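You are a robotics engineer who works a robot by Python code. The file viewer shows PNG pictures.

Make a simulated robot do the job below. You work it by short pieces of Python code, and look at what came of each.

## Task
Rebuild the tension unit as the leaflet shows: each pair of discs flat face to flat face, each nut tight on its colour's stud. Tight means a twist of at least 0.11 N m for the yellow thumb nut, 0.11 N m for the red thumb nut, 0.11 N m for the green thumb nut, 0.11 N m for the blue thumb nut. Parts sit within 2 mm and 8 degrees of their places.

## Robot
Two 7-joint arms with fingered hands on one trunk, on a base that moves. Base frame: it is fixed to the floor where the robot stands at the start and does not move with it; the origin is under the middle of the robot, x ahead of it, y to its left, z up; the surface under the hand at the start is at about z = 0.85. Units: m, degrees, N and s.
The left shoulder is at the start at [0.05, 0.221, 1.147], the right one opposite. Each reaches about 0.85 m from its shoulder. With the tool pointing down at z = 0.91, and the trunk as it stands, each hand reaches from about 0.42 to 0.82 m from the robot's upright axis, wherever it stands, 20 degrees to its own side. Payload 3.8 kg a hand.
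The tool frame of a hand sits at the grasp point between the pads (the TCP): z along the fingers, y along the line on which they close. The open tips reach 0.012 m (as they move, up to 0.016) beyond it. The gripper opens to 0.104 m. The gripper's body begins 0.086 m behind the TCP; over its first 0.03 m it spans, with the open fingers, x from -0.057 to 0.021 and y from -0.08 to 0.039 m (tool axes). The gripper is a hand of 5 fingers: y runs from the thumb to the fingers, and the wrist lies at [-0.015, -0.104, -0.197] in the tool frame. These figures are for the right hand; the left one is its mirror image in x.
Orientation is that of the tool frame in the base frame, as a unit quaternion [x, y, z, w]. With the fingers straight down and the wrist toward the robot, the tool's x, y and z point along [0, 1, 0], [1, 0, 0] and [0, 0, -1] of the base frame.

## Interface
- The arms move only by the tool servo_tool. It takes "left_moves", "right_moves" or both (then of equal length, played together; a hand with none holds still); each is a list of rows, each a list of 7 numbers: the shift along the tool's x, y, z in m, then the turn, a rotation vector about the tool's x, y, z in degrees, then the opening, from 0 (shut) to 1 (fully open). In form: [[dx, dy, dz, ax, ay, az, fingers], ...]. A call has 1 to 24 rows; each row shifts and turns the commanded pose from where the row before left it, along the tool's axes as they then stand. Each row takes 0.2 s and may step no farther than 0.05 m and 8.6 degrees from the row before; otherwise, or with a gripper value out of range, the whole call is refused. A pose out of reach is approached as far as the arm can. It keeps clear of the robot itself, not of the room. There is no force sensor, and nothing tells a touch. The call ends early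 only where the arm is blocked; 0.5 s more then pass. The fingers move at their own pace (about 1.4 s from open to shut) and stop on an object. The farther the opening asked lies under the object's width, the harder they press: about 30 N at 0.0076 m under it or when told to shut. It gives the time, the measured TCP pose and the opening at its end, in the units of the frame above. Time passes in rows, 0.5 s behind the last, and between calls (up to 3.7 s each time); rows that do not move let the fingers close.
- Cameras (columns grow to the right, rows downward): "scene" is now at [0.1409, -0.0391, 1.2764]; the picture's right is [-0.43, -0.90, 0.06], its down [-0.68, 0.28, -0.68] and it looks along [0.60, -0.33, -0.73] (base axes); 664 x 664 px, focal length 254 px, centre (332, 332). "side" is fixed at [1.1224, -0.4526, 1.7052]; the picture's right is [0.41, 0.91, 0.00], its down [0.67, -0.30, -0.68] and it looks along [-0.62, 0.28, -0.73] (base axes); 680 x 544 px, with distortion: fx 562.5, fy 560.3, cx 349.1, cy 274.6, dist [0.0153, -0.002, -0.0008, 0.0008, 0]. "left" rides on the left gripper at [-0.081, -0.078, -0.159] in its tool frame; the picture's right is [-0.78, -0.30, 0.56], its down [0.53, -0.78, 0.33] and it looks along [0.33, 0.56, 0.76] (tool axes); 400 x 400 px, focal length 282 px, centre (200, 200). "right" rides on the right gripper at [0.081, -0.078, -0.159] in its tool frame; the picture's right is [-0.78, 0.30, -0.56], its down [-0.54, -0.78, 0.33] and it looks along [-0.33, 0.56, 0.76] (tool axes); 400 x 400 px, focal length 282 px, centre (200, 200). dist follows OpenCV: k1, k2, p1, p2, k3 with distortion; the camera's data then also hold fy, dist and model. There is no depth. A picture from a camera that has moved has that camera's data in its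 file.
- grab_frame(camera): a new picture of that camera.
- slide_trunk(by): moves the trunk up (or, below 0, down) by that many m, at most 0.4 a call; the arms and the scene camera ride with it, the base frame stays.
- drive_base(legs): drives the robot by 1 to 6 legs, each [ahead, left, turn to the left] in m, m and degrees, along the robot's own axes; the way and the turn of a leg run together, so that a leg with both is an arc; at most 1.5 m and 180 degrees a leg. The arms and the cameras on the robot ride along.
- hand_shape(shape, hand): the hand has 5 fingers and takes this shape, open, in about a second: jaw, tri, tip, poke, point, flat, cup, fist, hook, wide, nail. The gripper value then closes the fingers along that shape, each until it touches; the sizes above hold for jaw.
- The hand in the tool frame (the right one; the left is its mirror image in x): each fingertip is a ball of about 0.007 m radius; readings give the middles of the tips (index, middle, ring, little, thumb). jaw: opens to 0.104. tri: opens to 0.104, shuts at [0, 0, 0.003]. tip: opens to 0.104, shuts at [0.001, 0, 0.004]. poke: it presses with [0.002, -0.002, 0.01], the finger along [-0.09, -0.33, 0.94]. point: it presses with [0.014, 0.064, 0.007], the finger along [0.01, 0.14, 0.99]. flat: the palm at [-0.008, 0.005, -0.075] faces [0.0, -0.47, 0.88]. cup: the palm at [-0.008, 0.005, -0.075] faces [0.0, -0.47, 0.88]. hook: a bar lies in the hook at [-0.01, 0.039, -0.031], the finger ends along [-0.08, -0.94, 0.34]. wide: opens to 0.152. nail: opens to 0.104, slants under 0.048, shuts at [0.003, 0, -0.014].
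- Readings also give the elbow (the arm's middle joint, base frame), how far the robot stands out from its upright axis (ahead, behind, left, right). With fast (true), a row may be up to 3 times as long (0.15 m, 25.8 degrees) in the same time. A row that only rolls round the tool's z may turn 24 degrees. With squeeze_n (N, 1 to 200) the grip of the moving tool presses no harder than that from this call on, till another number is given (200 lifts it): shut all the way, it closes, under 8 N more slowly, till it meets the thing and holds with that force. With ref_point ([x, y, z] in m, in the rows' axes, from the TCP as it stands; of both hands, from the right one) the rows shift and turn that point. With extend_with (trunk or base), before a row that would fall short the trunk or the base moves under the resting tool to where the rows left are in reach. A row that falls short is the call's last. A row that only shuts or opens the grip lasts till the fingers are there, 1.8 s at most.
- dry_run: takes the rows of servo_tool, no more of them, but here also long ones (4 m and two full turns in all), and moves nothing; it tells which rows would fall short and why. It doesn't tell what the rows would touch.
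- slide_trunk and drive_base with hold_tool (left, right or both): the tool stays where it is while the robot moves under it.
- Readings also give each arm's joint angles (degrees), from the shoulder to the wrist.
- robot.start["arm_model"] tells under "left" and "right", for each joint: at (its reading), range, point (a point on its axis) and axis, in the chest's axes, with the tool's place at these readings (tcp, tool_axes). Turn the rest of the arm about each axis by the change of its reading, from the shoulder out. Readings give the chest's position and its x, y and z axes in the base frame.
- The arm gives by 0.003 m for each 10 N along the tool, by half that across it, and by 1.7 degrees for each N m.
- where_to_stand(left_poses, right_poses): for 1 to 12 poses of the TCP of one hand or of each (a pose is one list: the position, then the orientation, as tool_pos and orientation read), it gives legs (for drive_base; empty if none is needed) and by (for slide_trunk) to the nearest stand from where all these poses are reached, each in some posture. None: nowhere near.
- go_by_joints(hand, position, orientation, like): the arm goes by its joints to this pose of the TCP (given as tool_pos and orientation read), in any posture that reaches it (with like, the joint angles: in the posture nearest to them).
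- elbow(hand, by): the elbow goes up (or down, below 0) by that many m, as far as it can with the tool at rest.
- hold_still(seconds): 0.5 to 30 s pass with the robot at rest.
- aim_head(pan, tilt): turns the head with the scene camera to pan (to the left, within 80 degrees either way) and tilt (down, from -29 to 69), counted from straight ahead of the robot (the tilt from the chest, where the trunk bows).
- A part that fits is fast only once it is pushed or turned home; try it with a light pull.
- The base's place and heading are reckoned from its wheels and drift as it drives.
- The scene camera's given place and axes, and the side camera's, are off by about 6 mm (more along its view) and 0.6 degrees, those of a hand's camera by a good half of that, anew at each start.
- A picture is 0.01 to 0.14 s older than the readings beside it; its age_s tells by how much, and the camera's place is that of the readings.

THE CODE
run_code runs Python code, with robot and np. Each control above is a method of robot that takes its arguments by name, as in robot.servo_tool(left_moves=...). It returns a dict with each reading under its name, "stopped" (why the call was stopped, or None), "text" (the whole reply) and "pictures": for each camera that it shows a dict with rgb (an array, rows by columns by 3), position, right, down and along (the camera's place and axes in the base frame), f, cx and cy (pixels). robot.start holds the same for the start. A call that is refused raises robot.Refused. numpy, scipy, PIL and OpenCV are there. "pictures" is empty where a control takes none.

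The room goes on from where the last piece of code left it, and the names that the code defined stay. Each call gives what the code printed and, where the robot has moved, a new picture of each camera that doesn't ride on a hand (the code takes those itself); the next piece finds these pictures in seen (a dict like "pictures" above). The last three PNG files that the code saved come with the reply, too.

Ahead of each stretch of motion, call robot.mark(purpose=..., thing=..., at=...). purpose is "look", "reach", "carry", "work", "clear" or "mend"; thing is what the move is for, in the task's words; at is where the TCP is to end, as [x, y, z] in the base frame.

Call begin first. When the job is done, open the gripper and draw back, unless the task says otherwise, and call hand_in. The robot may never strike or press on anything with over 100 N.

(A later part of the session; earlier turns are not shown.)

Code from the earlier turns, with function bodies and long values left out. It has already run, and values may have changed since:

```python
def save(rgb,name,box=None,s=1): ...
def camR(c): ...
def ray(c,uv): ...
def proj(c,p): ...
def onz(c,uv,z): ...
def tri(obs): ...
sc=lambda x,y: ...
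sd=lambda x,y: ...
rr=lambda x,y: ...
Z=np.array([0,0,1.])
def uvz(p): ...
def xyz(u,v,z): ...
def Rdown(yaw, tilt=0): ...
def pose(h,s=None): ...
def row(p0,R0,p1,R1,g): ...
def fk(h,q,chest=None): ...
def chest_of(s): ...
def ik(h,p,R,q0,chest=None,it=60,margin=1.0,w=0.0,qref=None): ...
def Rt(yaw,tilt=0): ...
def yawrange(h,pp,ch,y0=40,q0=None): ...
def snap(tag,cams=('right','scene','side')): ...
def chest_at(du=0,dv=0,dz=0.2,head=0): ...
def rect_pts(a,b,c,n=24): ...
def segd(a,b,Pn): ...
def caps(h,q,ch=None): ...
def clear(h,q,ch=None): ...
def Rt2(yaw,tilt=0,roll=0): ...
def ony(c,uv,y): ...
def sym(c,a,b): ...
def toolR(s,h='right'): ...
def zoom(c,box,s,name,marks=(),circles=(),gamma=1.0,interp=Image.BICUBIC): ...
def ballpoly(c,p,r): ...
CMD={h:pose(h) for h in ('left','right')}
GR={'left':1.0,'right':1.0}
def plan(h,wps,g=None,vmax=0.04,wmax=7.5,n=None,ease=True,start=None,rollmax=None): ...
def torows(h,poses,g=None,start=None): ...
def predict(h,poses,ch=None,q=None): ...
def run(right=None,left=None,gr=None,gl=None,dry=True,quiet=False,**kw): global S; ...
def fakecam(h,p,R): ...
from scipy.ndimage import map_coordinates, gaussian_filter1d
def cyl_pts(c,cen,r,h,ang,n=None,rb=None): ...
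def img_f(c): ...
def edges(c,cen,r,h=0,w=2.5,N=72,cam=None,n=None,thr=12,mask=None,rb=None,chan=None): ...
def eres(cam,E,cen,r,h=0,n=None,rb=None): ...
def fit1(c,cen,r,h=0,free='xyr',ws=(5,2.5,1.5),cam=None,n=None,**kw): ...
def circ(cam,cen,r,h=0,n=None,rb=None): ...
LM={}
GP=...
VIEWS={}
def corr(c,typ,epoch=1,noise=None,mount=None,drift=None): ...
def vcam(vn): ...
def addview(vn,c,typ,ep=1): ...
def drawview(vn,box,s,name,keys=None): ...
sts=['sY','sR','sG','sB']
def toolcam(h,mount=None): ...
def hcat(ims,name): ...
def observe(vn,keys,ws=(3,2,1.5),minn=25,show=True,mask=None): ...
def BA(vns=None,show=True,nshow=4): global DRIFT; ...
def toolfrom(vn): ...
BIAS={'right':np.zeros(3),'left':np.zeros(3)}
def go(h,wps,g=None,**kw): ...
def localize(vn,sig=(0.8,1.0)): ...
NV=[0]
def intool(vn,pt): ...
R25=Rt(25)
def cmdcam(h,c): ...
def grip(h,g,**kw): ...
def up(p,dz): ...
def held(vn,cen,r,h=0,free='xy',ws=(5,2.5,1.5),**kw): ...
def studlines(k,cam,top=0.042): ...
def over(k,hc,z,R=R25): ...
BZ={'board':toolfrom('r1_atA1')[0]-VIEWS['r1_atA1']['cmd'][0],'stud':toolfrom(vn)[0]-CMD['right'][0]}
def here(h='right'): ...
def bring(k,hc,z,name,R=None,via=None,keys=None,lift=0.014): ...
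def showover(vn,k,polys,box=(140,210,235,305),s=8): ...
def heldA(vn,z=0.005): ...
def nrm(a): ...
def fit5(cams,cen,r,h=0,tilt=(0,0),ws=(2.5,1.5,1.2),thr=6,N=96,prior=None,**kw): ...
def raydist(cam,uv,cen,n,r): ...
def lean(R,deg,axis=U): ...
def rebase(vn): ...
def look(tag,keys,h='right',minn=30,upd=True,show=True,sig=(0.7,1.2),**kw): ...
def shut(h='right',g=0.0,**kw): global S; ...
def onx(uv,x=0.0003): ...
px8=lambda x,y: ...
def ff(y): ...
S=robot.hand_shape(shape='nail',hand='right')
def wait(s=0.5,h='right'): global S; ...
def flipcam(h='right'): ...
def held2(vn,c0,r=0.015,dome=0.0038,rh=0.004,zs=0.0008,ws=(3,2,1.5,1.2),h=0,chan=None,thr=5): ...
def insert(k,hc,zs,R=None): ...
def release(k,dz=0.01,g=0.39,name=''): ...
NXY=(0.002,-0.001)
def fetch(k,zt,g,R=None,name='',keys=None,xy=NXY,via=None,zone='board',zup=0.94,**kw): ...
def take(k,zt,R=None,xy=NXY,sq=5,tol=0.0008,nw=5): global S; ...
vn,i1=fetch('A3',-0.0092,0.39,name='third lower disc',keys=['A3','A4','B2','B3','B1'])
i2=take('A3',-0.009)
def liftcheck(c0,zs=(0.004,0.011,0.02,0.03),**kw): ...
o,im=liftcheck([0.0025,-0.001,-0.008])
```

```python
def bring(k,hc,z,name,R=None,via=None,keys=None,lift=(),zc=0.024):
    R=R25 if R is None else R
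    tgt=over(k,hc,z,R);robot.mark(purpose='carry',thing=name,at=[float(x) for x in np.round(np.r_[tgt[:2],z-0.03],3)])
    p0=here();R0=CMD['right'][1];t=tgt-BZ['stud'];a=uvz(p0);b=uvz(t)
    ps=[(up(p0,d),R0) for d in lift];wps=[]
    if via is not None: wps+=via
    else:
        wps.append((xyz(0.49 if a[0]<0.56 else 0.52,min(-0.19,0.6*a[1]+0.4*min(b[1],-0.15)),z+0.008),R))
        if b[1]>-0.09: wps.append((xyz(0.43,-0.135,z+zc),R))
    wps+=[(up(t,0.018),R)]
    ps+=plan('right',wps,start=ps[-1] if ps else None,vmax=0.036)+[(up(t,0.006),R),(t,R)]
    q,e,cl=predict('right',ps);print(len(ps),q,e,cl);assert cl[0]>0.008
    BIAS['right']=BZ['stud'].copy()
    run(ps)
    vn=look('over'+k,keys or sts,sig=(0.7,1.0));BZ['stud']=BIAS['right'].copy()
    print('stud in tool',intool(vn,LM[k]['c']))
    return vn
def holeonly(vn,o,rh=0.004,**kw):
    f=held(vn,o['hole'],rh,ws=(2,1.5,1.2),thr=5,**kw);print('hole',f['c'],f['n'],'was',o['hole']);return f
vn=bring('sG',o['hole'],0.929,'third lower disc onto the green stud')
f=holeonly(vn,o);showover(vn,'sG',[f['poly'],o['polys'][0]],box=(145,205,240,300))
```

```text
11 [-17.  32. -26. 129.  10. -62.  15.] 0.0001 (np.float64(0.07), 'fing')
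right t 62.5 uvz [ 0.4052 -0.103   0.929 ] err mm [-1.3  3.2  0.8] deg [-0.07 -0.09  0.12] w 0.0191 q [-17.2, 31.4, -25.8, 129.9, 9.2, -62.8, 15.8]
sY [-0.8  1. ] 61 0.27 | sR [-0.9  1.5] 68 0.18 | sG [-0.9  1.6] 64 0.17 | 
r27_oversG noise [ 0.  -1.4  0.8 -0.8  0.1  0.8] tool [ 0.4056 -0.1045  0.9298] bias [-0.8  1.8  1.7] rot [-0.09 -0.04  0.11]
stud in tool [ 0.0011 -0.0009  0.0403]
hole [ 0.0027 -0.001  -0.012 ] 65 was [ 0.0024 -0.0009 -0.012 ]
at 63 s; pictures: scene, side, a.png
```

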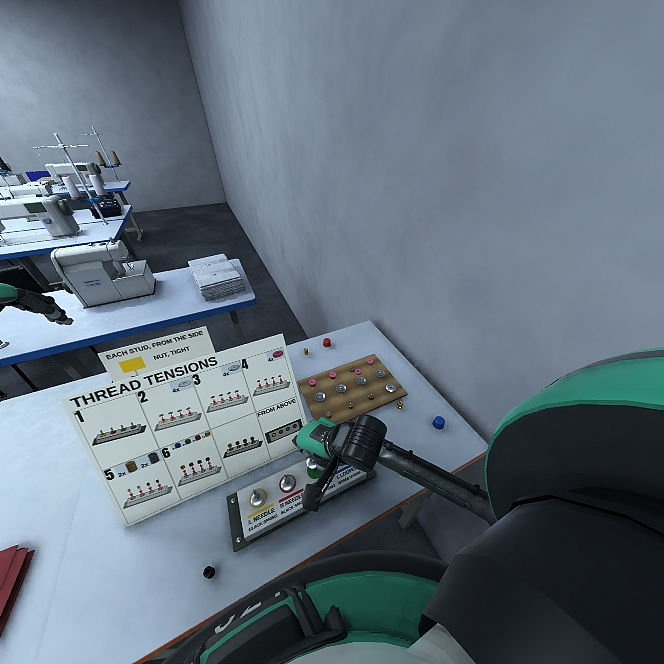

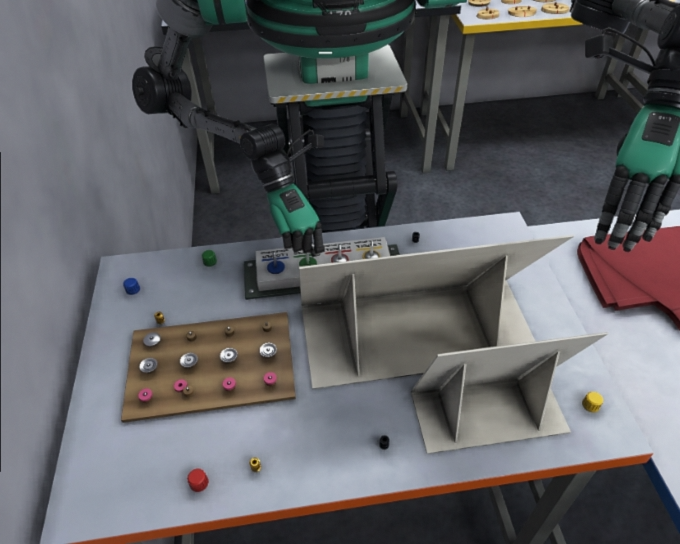

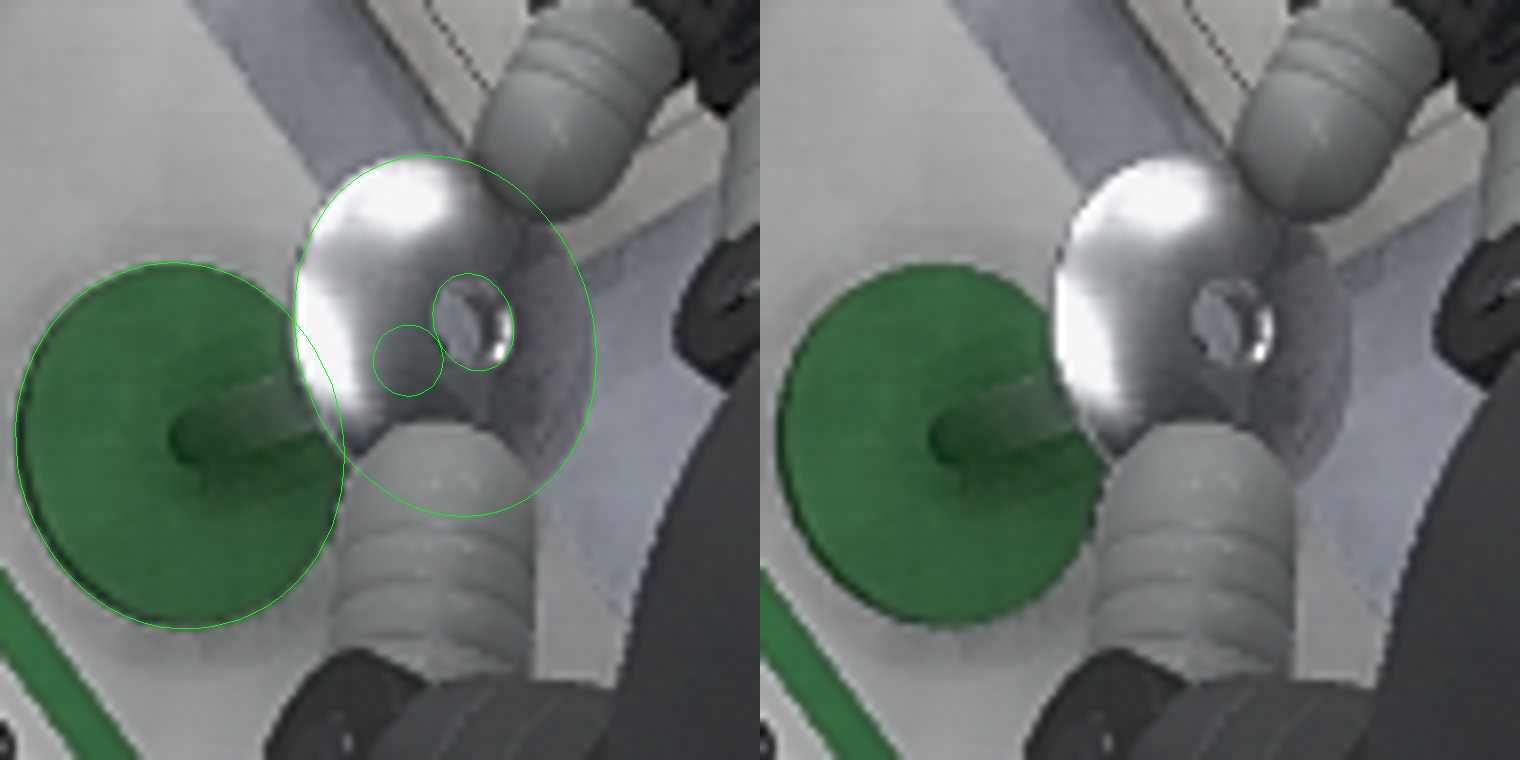

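```python
hc=(f['c']+o['hole'])/2
vn,i1=insert('sG',hc,(0.927,0.923,0.919,0.914,0.907,0.901));i1.save('a.png')
```

```text
right t 64.1 uvz [ 0.4045 -0.1064  0.8999] err mm [-2.6  1.2  0.6] deg [-0.07 -0.09  0.12] w 0.0192 q [-18.0, 31.1, -26.5, 125.2, 8.3, -57.4, 15.4]
stud in tool [0.003  0.0001 0.0113]
at 64 s; pictures: scene, side, a.png
```

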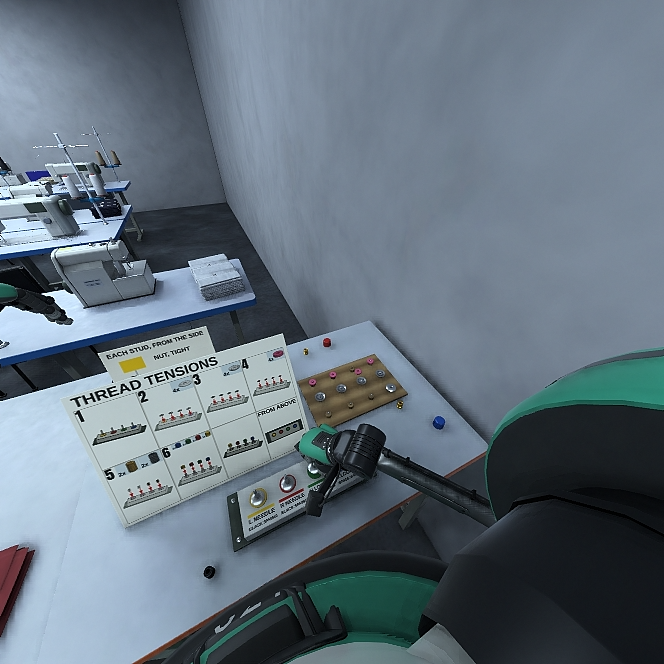

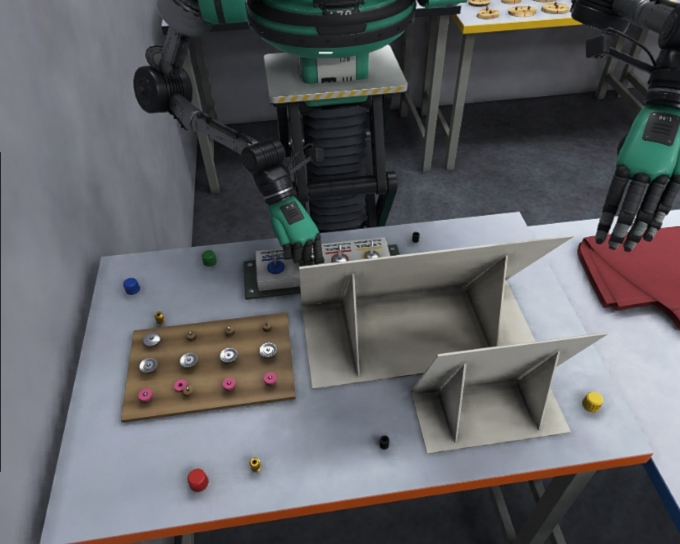

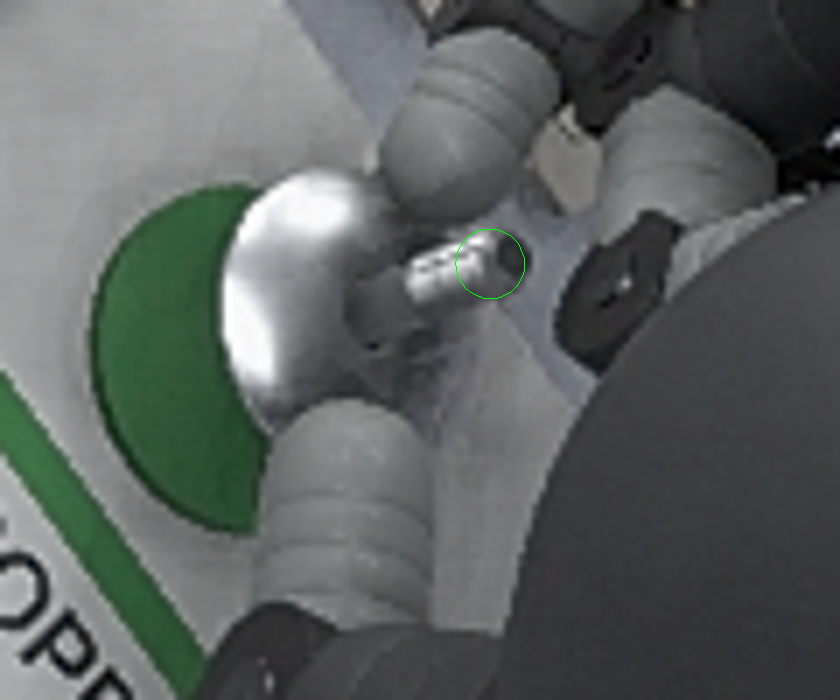

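```python
vn,i0=release('sG',0,name='third lower disc')
vn,i1=fetch('A4',-0.009,0.39,name='fourth lower disc',keys=['A4','B2','B3','B4','F2'])
print(S['stands out'],uvz(S['right_elbow']))
hcat([i0,i1],'a.png')
```

```text
t 65.6 w 0.0411 [0.0014, 0.0274, -0.0136] [-0.0091, -0.003, -0.0479] [0.0011, -0.0285, -0.0151] None
15 [ -0.  49. -10.  79.  73. -43. -39.] 0.0001 (np.float64(0.039), 'fing')
right t 69.1 uvz [ 0.5335 -0.408   0.8596] err mm [-1.4  1.7  0.8] deg [-0.07 -0.09  0.12] w 0.041 q [-0.7, 48.0, -8.8, 79.6, 72.0, -44.0, -38.8]
A4 [ 0.9 -0.4] 49 0.32 | B2 [ 1.2 -0.1] 64 0.3 | B3 [1.1 0. ] 67 0.34 | F2 [0.8 0.4] 57 0.16 | 
r30_atA4 noise [-0.7  0.4 -0.5  0.7 -0.8 -1. ] tool [ 0.5328 -0.4077  0.8591] bias [-2.1  2.   0.3] rot [ 0.   -0.09 -0.  ]
part in tool [ 0.0005 -0.0004 -0.0093] [0.0014, 0.0274, -0.0136] [0.0011, -0.0285, -0.0151]
[0.678, 0.387, 0.507, 0.522] [ 0.1334 -0.4331  1.1555]
at 69 s; pictures: scene, side, a.png
```

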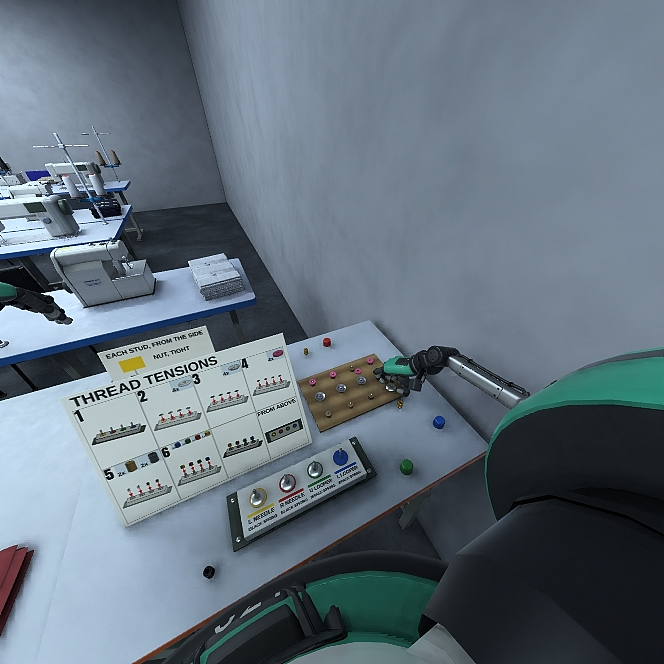

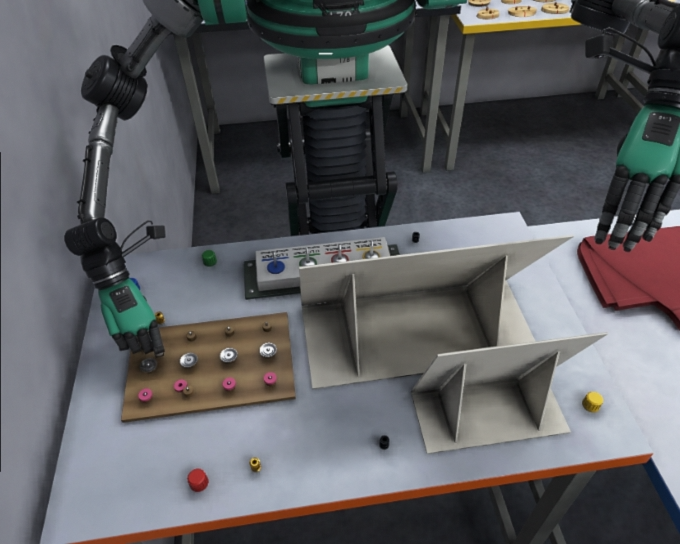

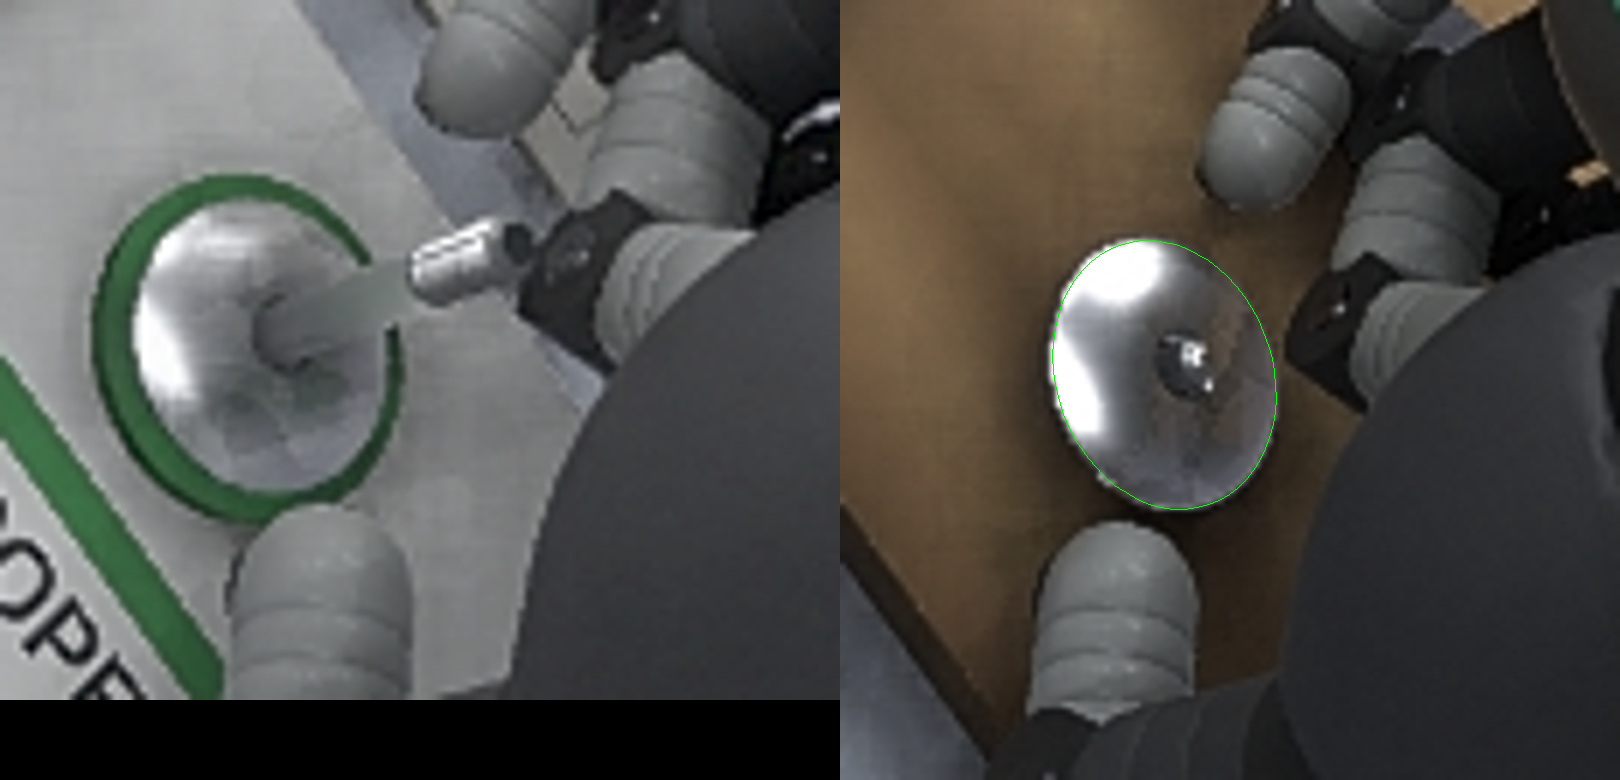

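```python
i2=take('A4',-0.009)
assert 0.017<S['right_gripper_width']<0.025
o=dict(hole=np.array([0.0024,-0.0009,-0.012]))
vn=bring('sB',o['hole'],0.929,'fourth lower disc onto the blue stud',lift=(0.004,0.011,0.022))
assert S['right_gripper_width']>0.015
f=holeonly(vn,o);o2=held2(vn,f['c']+[0,0,0.0038]);showover(vn,'sB',[f['poly'],o2['polys'][0]],box=(145,205,240,300));i2.save('b.png')
```

```text
settle [ 1.2008 -1.115   0.3068]
t 71.4 w 0.0201 [0.0029, 0.0166, -0.013] [0.0033, -0.0198, -0.0144] None
15 [-24.  41. -14. 131.  22. -55.  12.] 0.0001 (np.float64(0.043), 'fing')
right t 74.8 uvz [ 0.4052 -0.17    0.9277] err mm [-1.2  2.4  0.4] deg [-0.07 -0.09  0.12] w 0.0194 q [-25.0, 39.8, -13.6, 131.0, 20.9, -55.8, 11.0]
sY [1.2 1. ] 37 0.24 | sR [1.  1.3] 67 0.22 | sG [1.1 1.2] 69 0.19 | sB [1.2 1.2] 59 0.2 | 
r31_oversB noise [-1.2 -0.9 -0.  -0.2  0.7 -0.3] tool [ 0.4042 -0.1712  0.9276] bias [-2.3  1.1  0.3] rot [-0.05 -0.    0.04]
stud in tool [0.0024 0.0007 0.0381]
hole [ 0.0038 -0.001  -0.012 ] 57 was [ 0.0024 -0.0009 -0.012 ]
held c [ 0.0036 -0.0009 -0.0079] hole [ 0.0036 -0.0009 -0.0117] tilt 0.6 [-0.0097  0.0038] (81, 29)
at 75 s; pictures: scene, side, a.png, b.png
```

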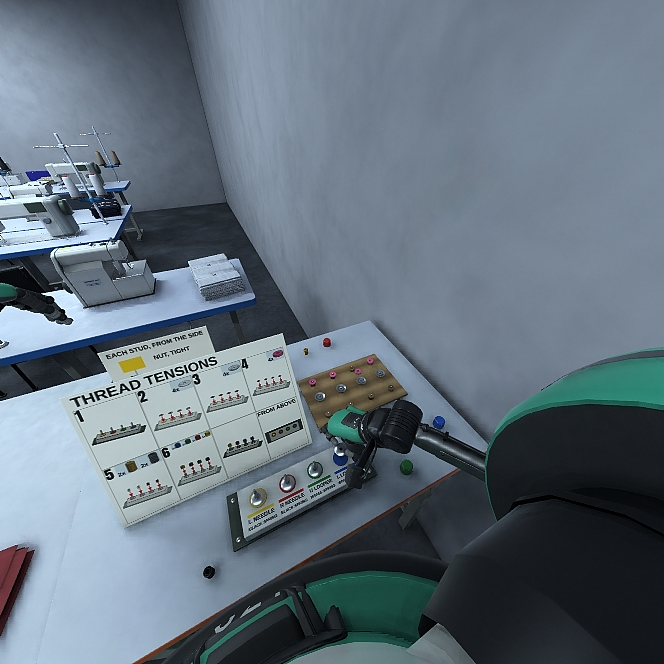

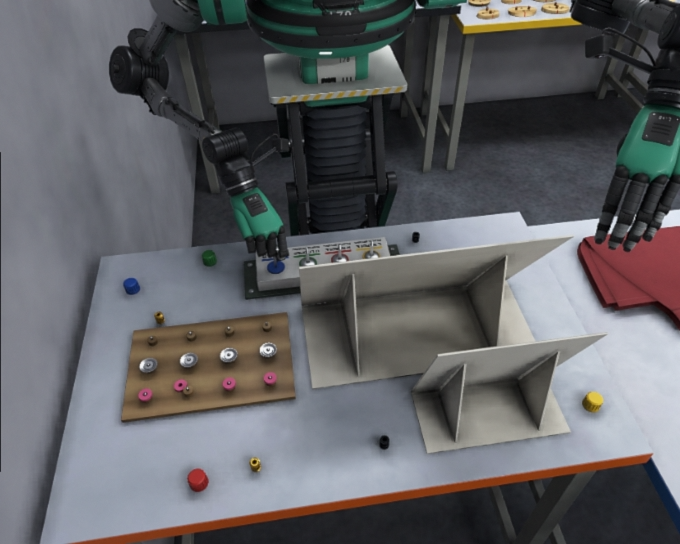

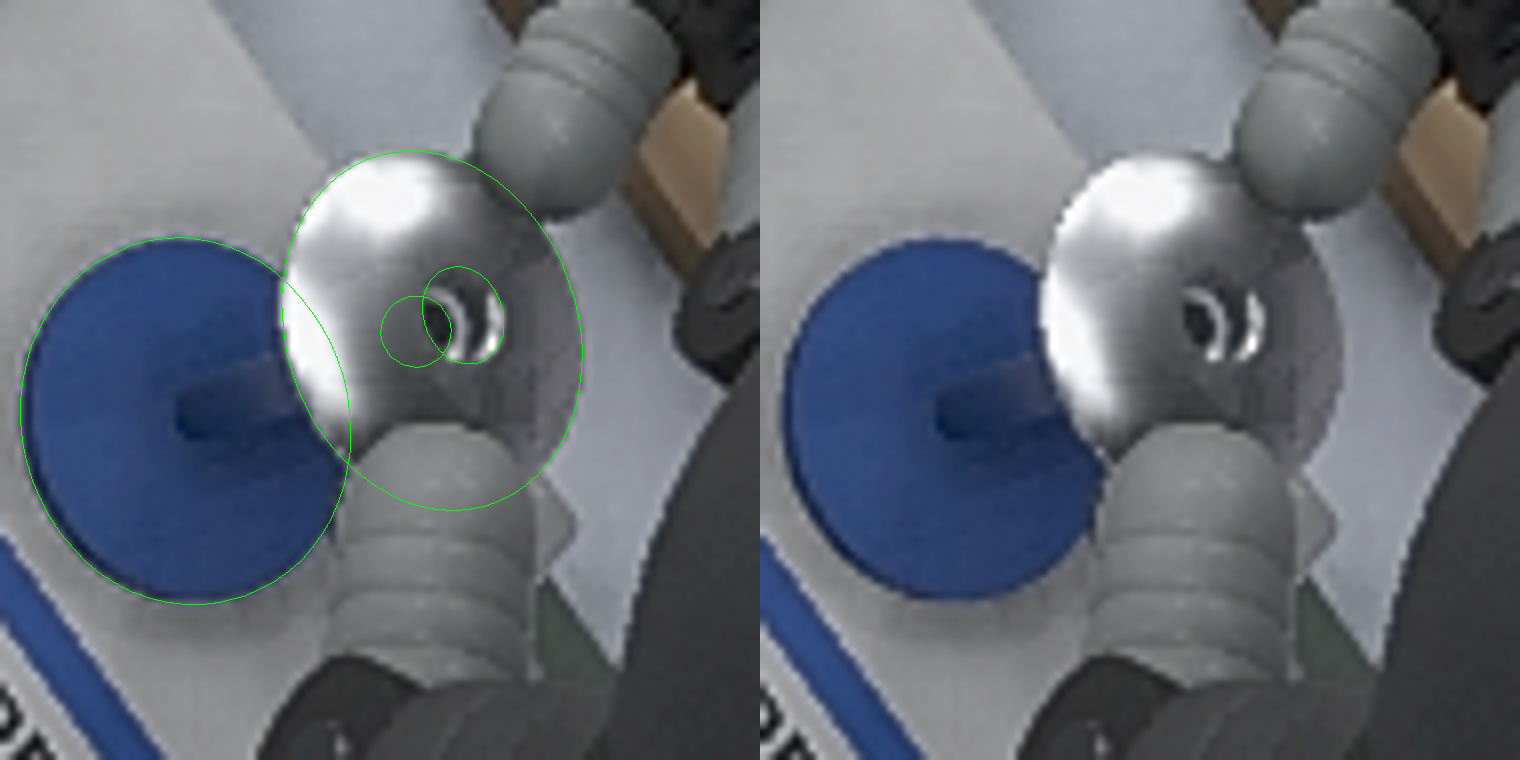

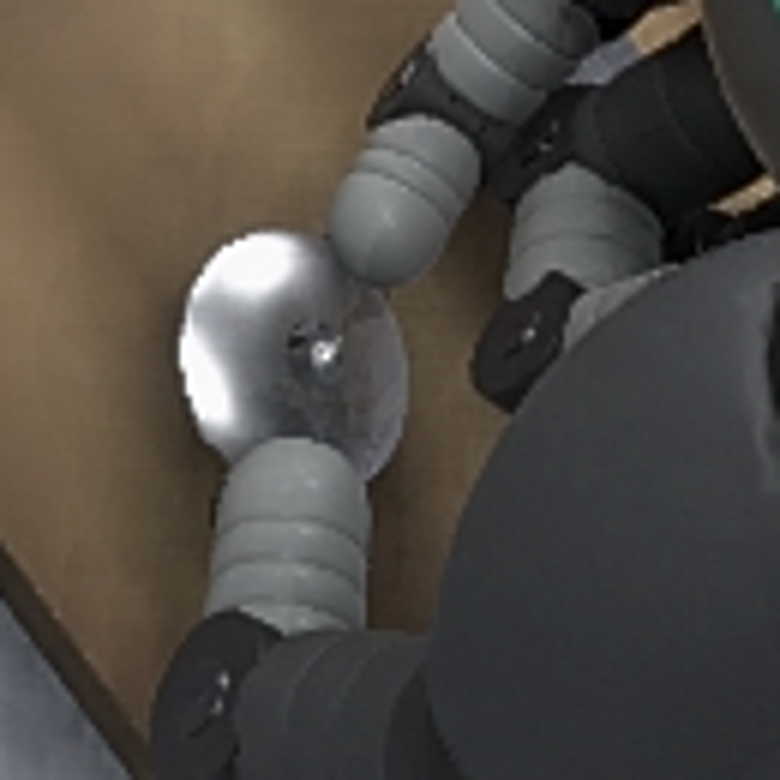

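```python
def place(k,o,zs,name,g=0.39,tol=0.0022,**kw):
    w0=S['right_gripper_width']
    vn,i1=insert(k,o['hole'],zs)
    f=held(vn,o['c'],kw.get('r',0.015),kw.get('h',0),ws=(3,2,1.5),thr=5,N=120,chan=kw.get('chan'))
    d=np.linalg.norm(f['c']-o['c']);print('shift',round(d*1e3,1),f['n'],'dw',round(S['right_gripper_width']-w0,4))
    if d>tol or f['n']<35 or abs(S['right_gripper_width']-w0)>0.003:
        i1.save('a.png');raise RuntimeError('check the insertion')
    vn,i2=release(k,0,g=g,name=name);hcat([i1,i2],'a.png');return vn
vn=place('sB',o2,(0.9272,0.924,0.920,0.915,0.908,0.901),'fourth lower disc')
```

```text
right t 76.4 uvz [ 0.4068 -0.1729  0.9007] err mm [-1.6 -0.1  0. ] deg [-0.07 -0.09  0.12] w 0.0194 q [-24.3, 38.4, -15.5, 126.2, 19.8, -52.0, 9.9]
stud in tool [ 0.004  -0.0015  0.0112]
shift 0.1 58 dw 0.0
t 77.9 w 0.0416 [0.0015, 0.0279, -0.0142] [-0.0087, -0.0037, -0.0486] [0.0017, -0.0282, -0.0153] None
at 78 s; pictures: scene, side, a.png
```

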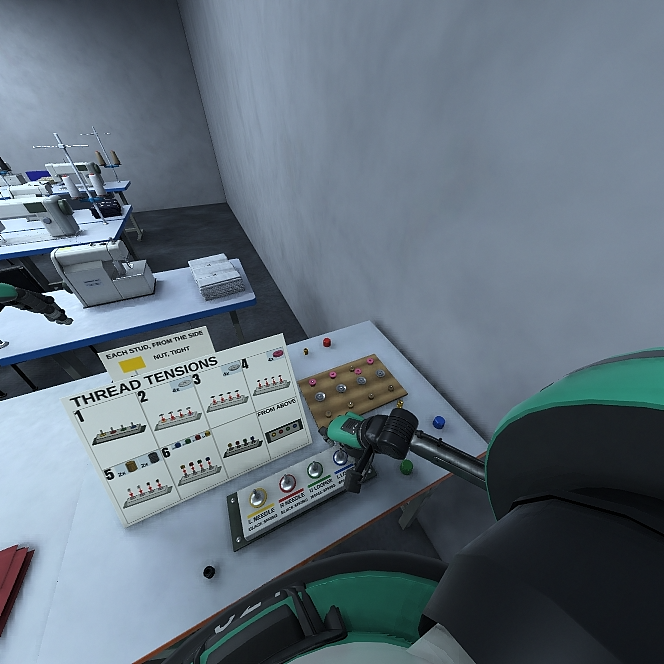

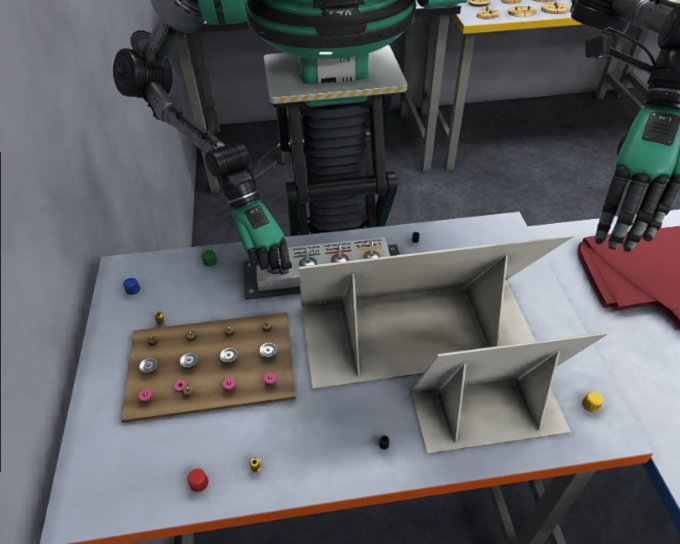

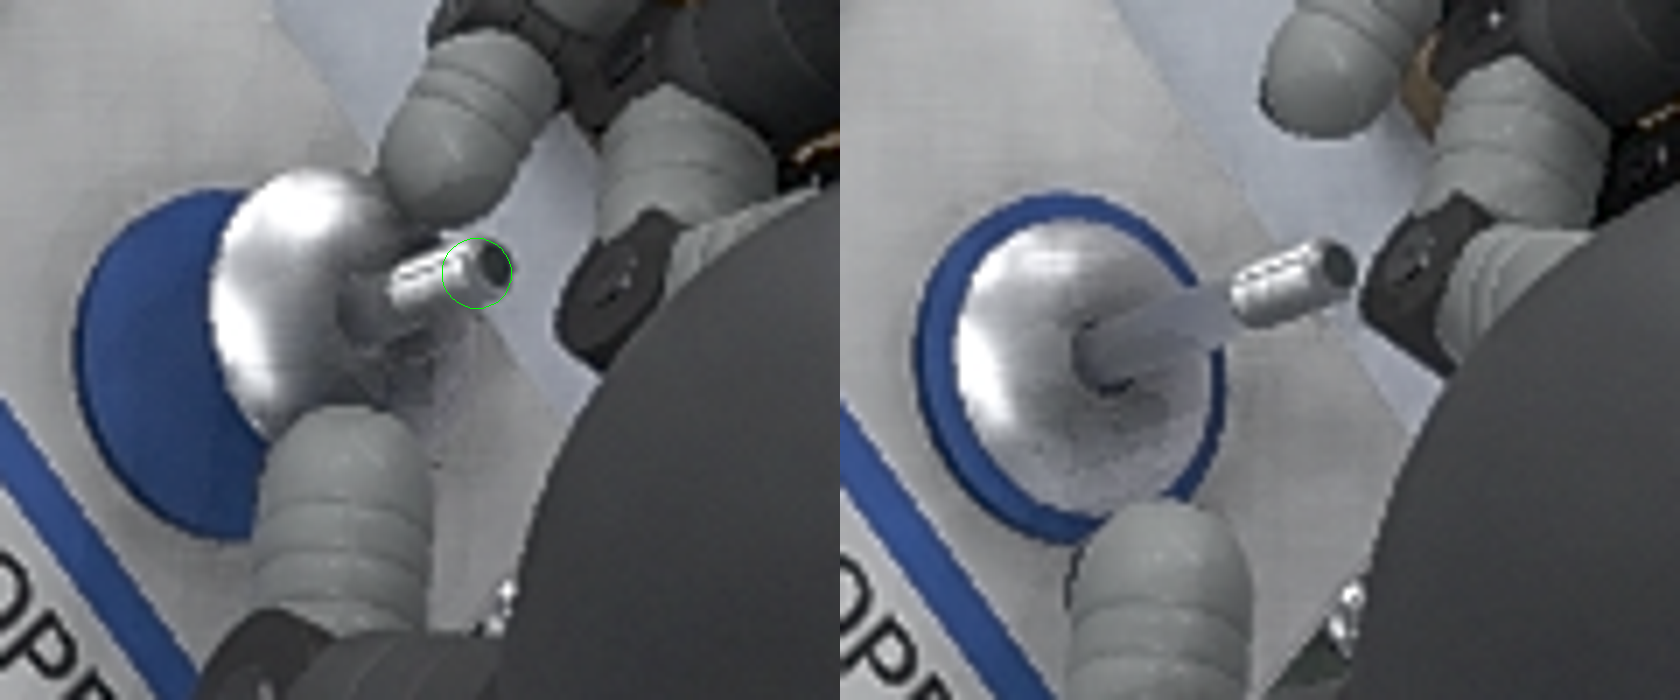

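```python
BZ['board']=xyz(-0.0016,0.0016,0.0003)
vn,i1=fetch('B1',-0.010,0.39,name='first upper disc',keys=['B1','B2','F1'])
i2=take('B1',-0.010);hcat([i1,i2],'a.png')
```

```text
11 [ 14.  28. -25.  83.  36. -49.  -9.] 0.0 (np.float64(0.025), 'fing')
right t 80.7 uvz [ 0.5945 -0.1989  0.8612] err mm [-2.7  1.5 -0.2] deg [-0.07 -0.09  0.12] w 0.0416 q [13.5, 28.2, -24.6, 83.9, 36.0, -49.0, -8.3]
B1 [ 0.2 -0.5] 53 0.31 | B2 [ 0.8 -1.4] 35 0.22 | 
r34_atB1 noise [ 0.4 -0.  -1.   2.4 -0.2 -2.2] tool [ 0.5947 -0.1987  0.8601] bias [-2.4  1.7 -1.3] rot [ 0.1  -0.06 -0.07]
part in tool [ 0.0016 -0.0003 -0.0116] [0.0015, 0.0279, -0.0142] [0.0017, -0.0282, -0.0153]
settle [ 0.7666 -0.1316  1.5765]
t 83.0 w 0.02 [0.0025, 0.0167, -0.0135] [0.0031, -0.0203, -0.0147] None
at 83 s; pictures: scene, side, a.png
```

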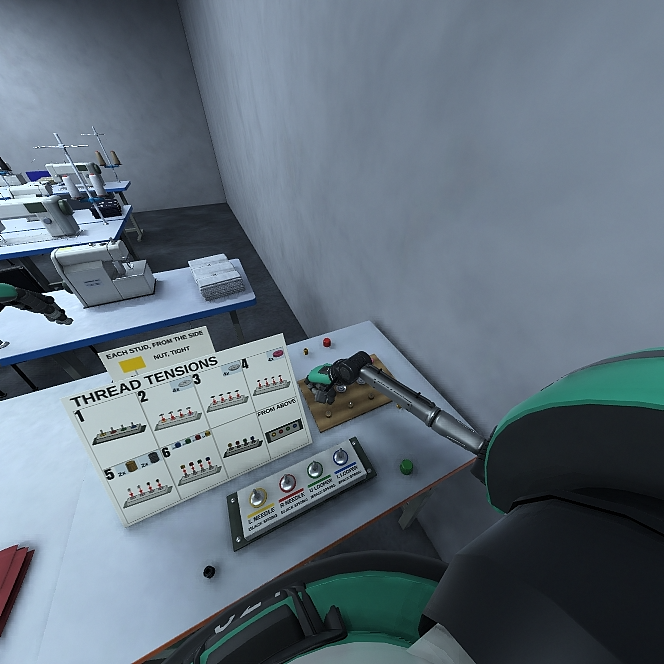

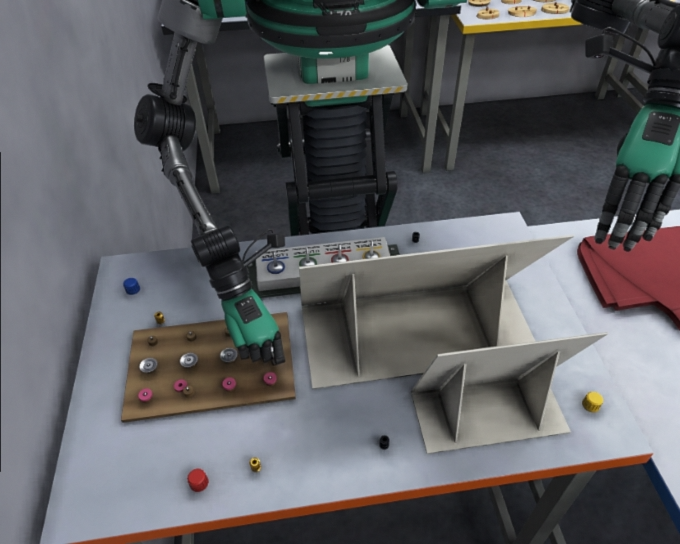

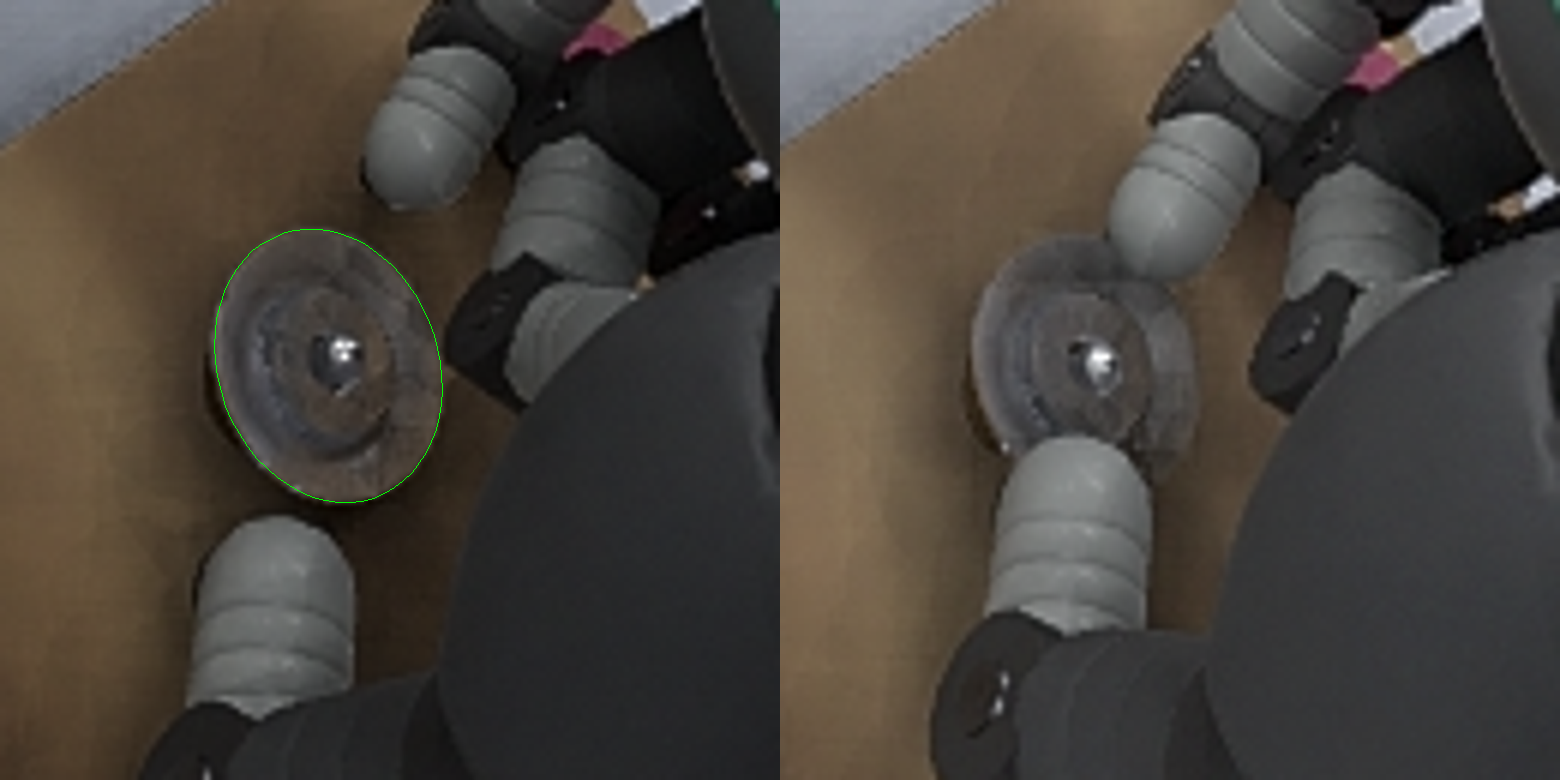

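```python
vn=bring('sY',np.array([0.003,-0.001,-0.009]),0.932,'first upper disc onto the yellow stud',lift=(0.004,0.011,0.022))
assert S['right_gripper_width']>0.015
o=held2(vn,[0.003,-0.001,-0.009],dome=0.0004,zs=0.0005);showover(vn,'sY',o['polys'],box=(145,205,240,300))
```

```text
17 [ -5.  14. -44. 120.  -7. -71.  23.] 0.0001 (np.float64(0.028), 'fing')
right t 86.9 uvz [0.4083 0.024  0.9318] err mm [-1.3  1.5  0.1] deg [-0.07 -0.09  0.12] w 0.0199 q [-6.2, 13.4, -43.6, 119.8, -8.3, -71.3, 22.1]
sY [0.5 0.8] 62 0.32 | sR [0.4 1.1] 30 0.21 | sG [0.6 1.2] 40 0.25 | 
r35_oversY noise [-0.8 -0.6  0.3  0.1  0.5  0.1] tool [0.4077 0.0232 0.9321] bias [-2.   0.7  0.4] rot [-0.03 -0.01  0.07]
stud in tool [ 0.0036 -0.0011  0.0425]
held c [ 0.0023 -0.0012 -0.009 ] hole [ 0.0023 -0.0012 -0.0094] tilt 2.2 [0.022  0.0315] (75, 20)
at 87 s; pictures: scene, side, a.png
```

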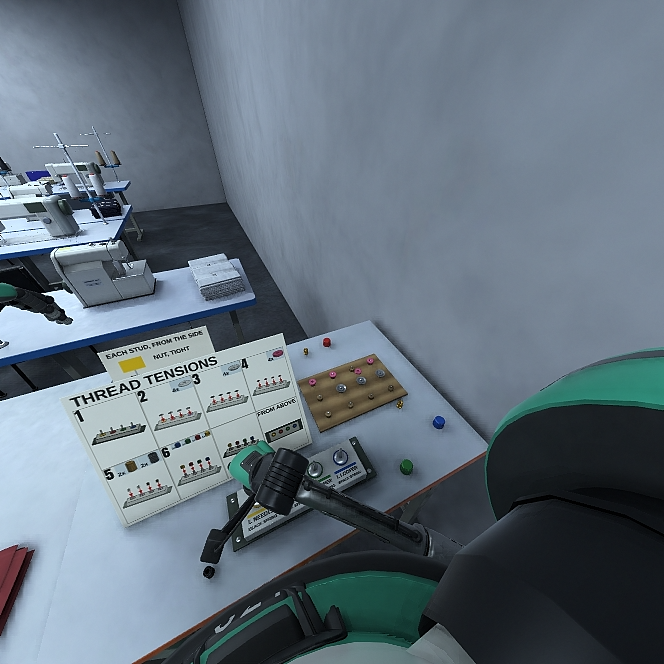

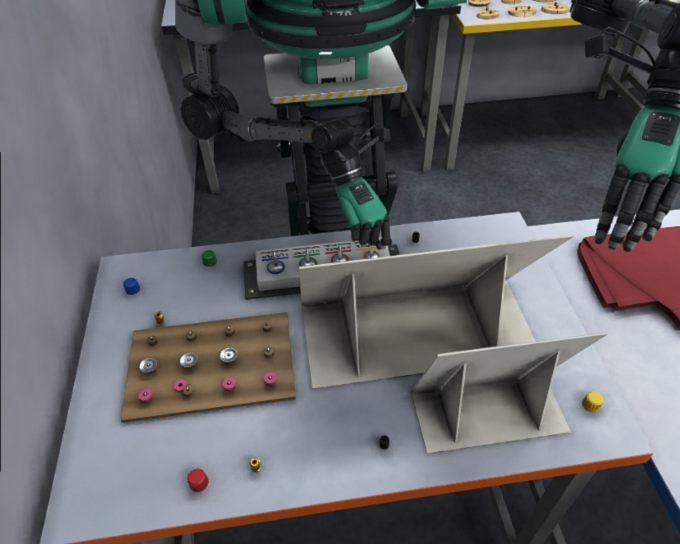

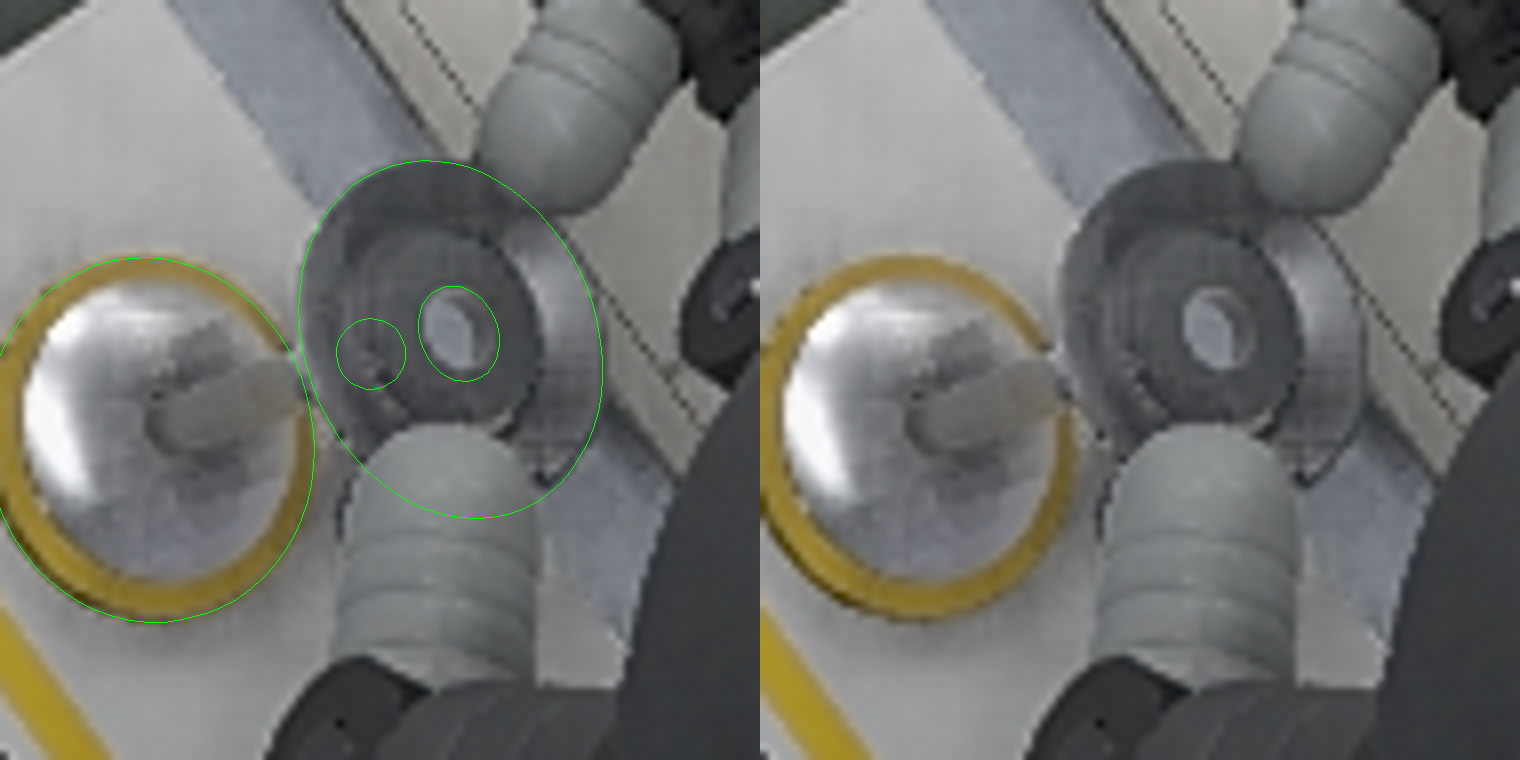

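```python
def edges(c,cen,r,h=0,w=2.5,N=72,cam=None,n=None,thr=12,mask=None,rb=None,chan=None):
    cam=cam or c
    ang=np.linspace(0,2*np.pi,N,endpoint=False)
    pt,rad=cyl_pts(cam,cen,r,h,ang,n,rb);uv=proj(cam,pt)
    nn=Z if n is None else n
    tg=proj(cam,pt+1e-4*np.cross(nn,rad))-uv;tg/=np.linalg.norm(tg,axis=1)[:,None]
    nm=np.stack([tg[:,1],-tg[:,0]],1);nm*=np.sign(np.einsum('ij,ij->i',nm,proj(cam,pt+1e-4*rad)-uv))[:,None]
    s=np.arange(-w-1,w+1.01,0.2);xy=uv[:,None]+s[None,:,None]*nm[:,None]
    im=img_f(c);H,W=im.shape[:2]
    prof=np.stack([map_coordinates(im[...,k],[xy[...,1]-0.5,xy[...,0]-0.5],order=1,mode='nearest') for k in range(3)],-1)
    if chan is not None:   # the channel must fall going outward
        g=np.maximum(-gaussian_filter1d(prof@np.array(chan,float),2.5,axis=1,order=1)/0.2,0)
    else: g=np.linalg.norm(gaussian_filter1d(prof,2.5,axis=1,order=1),axis=-1)/0.2/np.sqrt(3)
    gw=g*np.exp(-0.5*(s/(w*0.9))**2);gw[:,:4]=0;gw[:,-4:]=0
    k=gw.argmax(1);out=[]
    for i in range(N):
        j=k[i]
        while 1<j<len(s)-2 and g[i,j+1]>g[i,j]: j+=1
        while 1<j<len(s)-2 and g[i,j-1]>g[i,j]: j-=1
        if j<=3 or j>=len(s)-4 or g[i,j]<thr: continue
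        d=0.5*(g[i,j-1]-g[i,j+1])/(g[i,j-1]-2*g[i,j]+g[i,j+1]-1e-9)
        e=uv[i]+(s[j]+0.2*d)*nm[i]
        if not(2<e[0]<W-2 and 2<e[1]<H-2): continue
        if mask is not None and mask[int(e[1]),int(e[0])]: continue
        out.append((ang[i],e[0],e[1],nm[i,0],nm[i,1]))
    return np.array(out).reshape(-1,5)
for k,ch in dict(sY=(0,0,-1),sR=(0,-.5,-.5),sG=(-.5,0,-.5),sB=(-.5,-.5,0)).items(): LM[k]['chan']=ch
def observe(vn,keys,ws=(3,2,1.5),minn=25,show=True,mask=None):
    v=VIEWS[vn];cam=vcam(vn)
    for k in keys:
        g=GP[LM[k]['g']];uv=proj(cam,LM[k]['c']);ch=LM[k].get('chan',g.get('chan'))
        if (LM[k]['c']-cam['position'])@cam['along']<0.05: continue
        if not(0<uv[0]<v['c']['rgb'].shape[1] and 0<uv[1]<v['c']['rgb'].shape[0]): continue
        f=fit1(v['c'],LM[k]['c'],g['r'],g['h'],free='xy',ws=ws,cam=cam,mask=mask,chan=ch,thr=(8 if k[0]=='F' else 12))
        if f and f['n']>=minn:
            v['obs'][k]=f['E']
            if show: print(k,np.round(1000*uvz(f['c']-LM[k]['c']),1)[:2],f['n'],round(f['rms'],2),end=' | ')
    if show: print()
VIEWS[vn]['obs']={};observe(vn,sts,minn=28);localize(vn,(0.7,1.0));BIAS['right']=toolfrom(vn)[0]-CMD['right'][0];BZ['stud']=BIAS['right'].copy()
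print('stud in tool',intool(vn,LM['sY']['c']))
vn=place('sY',o,(0.931,0.927,0.923,0.918,0.910,0.902),'first upper disc')
```

```text
sY [-0.  -0.1] 66 0.31 | sR [-0.1  0.1] 30 0.21 | sG [0.1 0.1] 40 0.26 | 
stud in tool [ 0.0035 -0.0011  0.0425]
right t 88.5 uvz [0.4071 0.0246 0.901 ] err mm [-2.1  1.  -0.6] deg [-0.07 -0.09  0.12] w 0.0206 q [-7.1, 13.7, -43.9, 115.3, -9.3, -66.0, 23.3]
stud in tool [ 0.0026 -0.0014  0.0117]
shift 0.1 62 dw 0.0007
t 90.0 w 0.0413 [0.0011, 0.0289, -0.0143] [-0.0076, -0.004, -0.0481] [0.0012, -0.0282, -0.0153] None
at 90 s; pictures: scene, side, a.png
```

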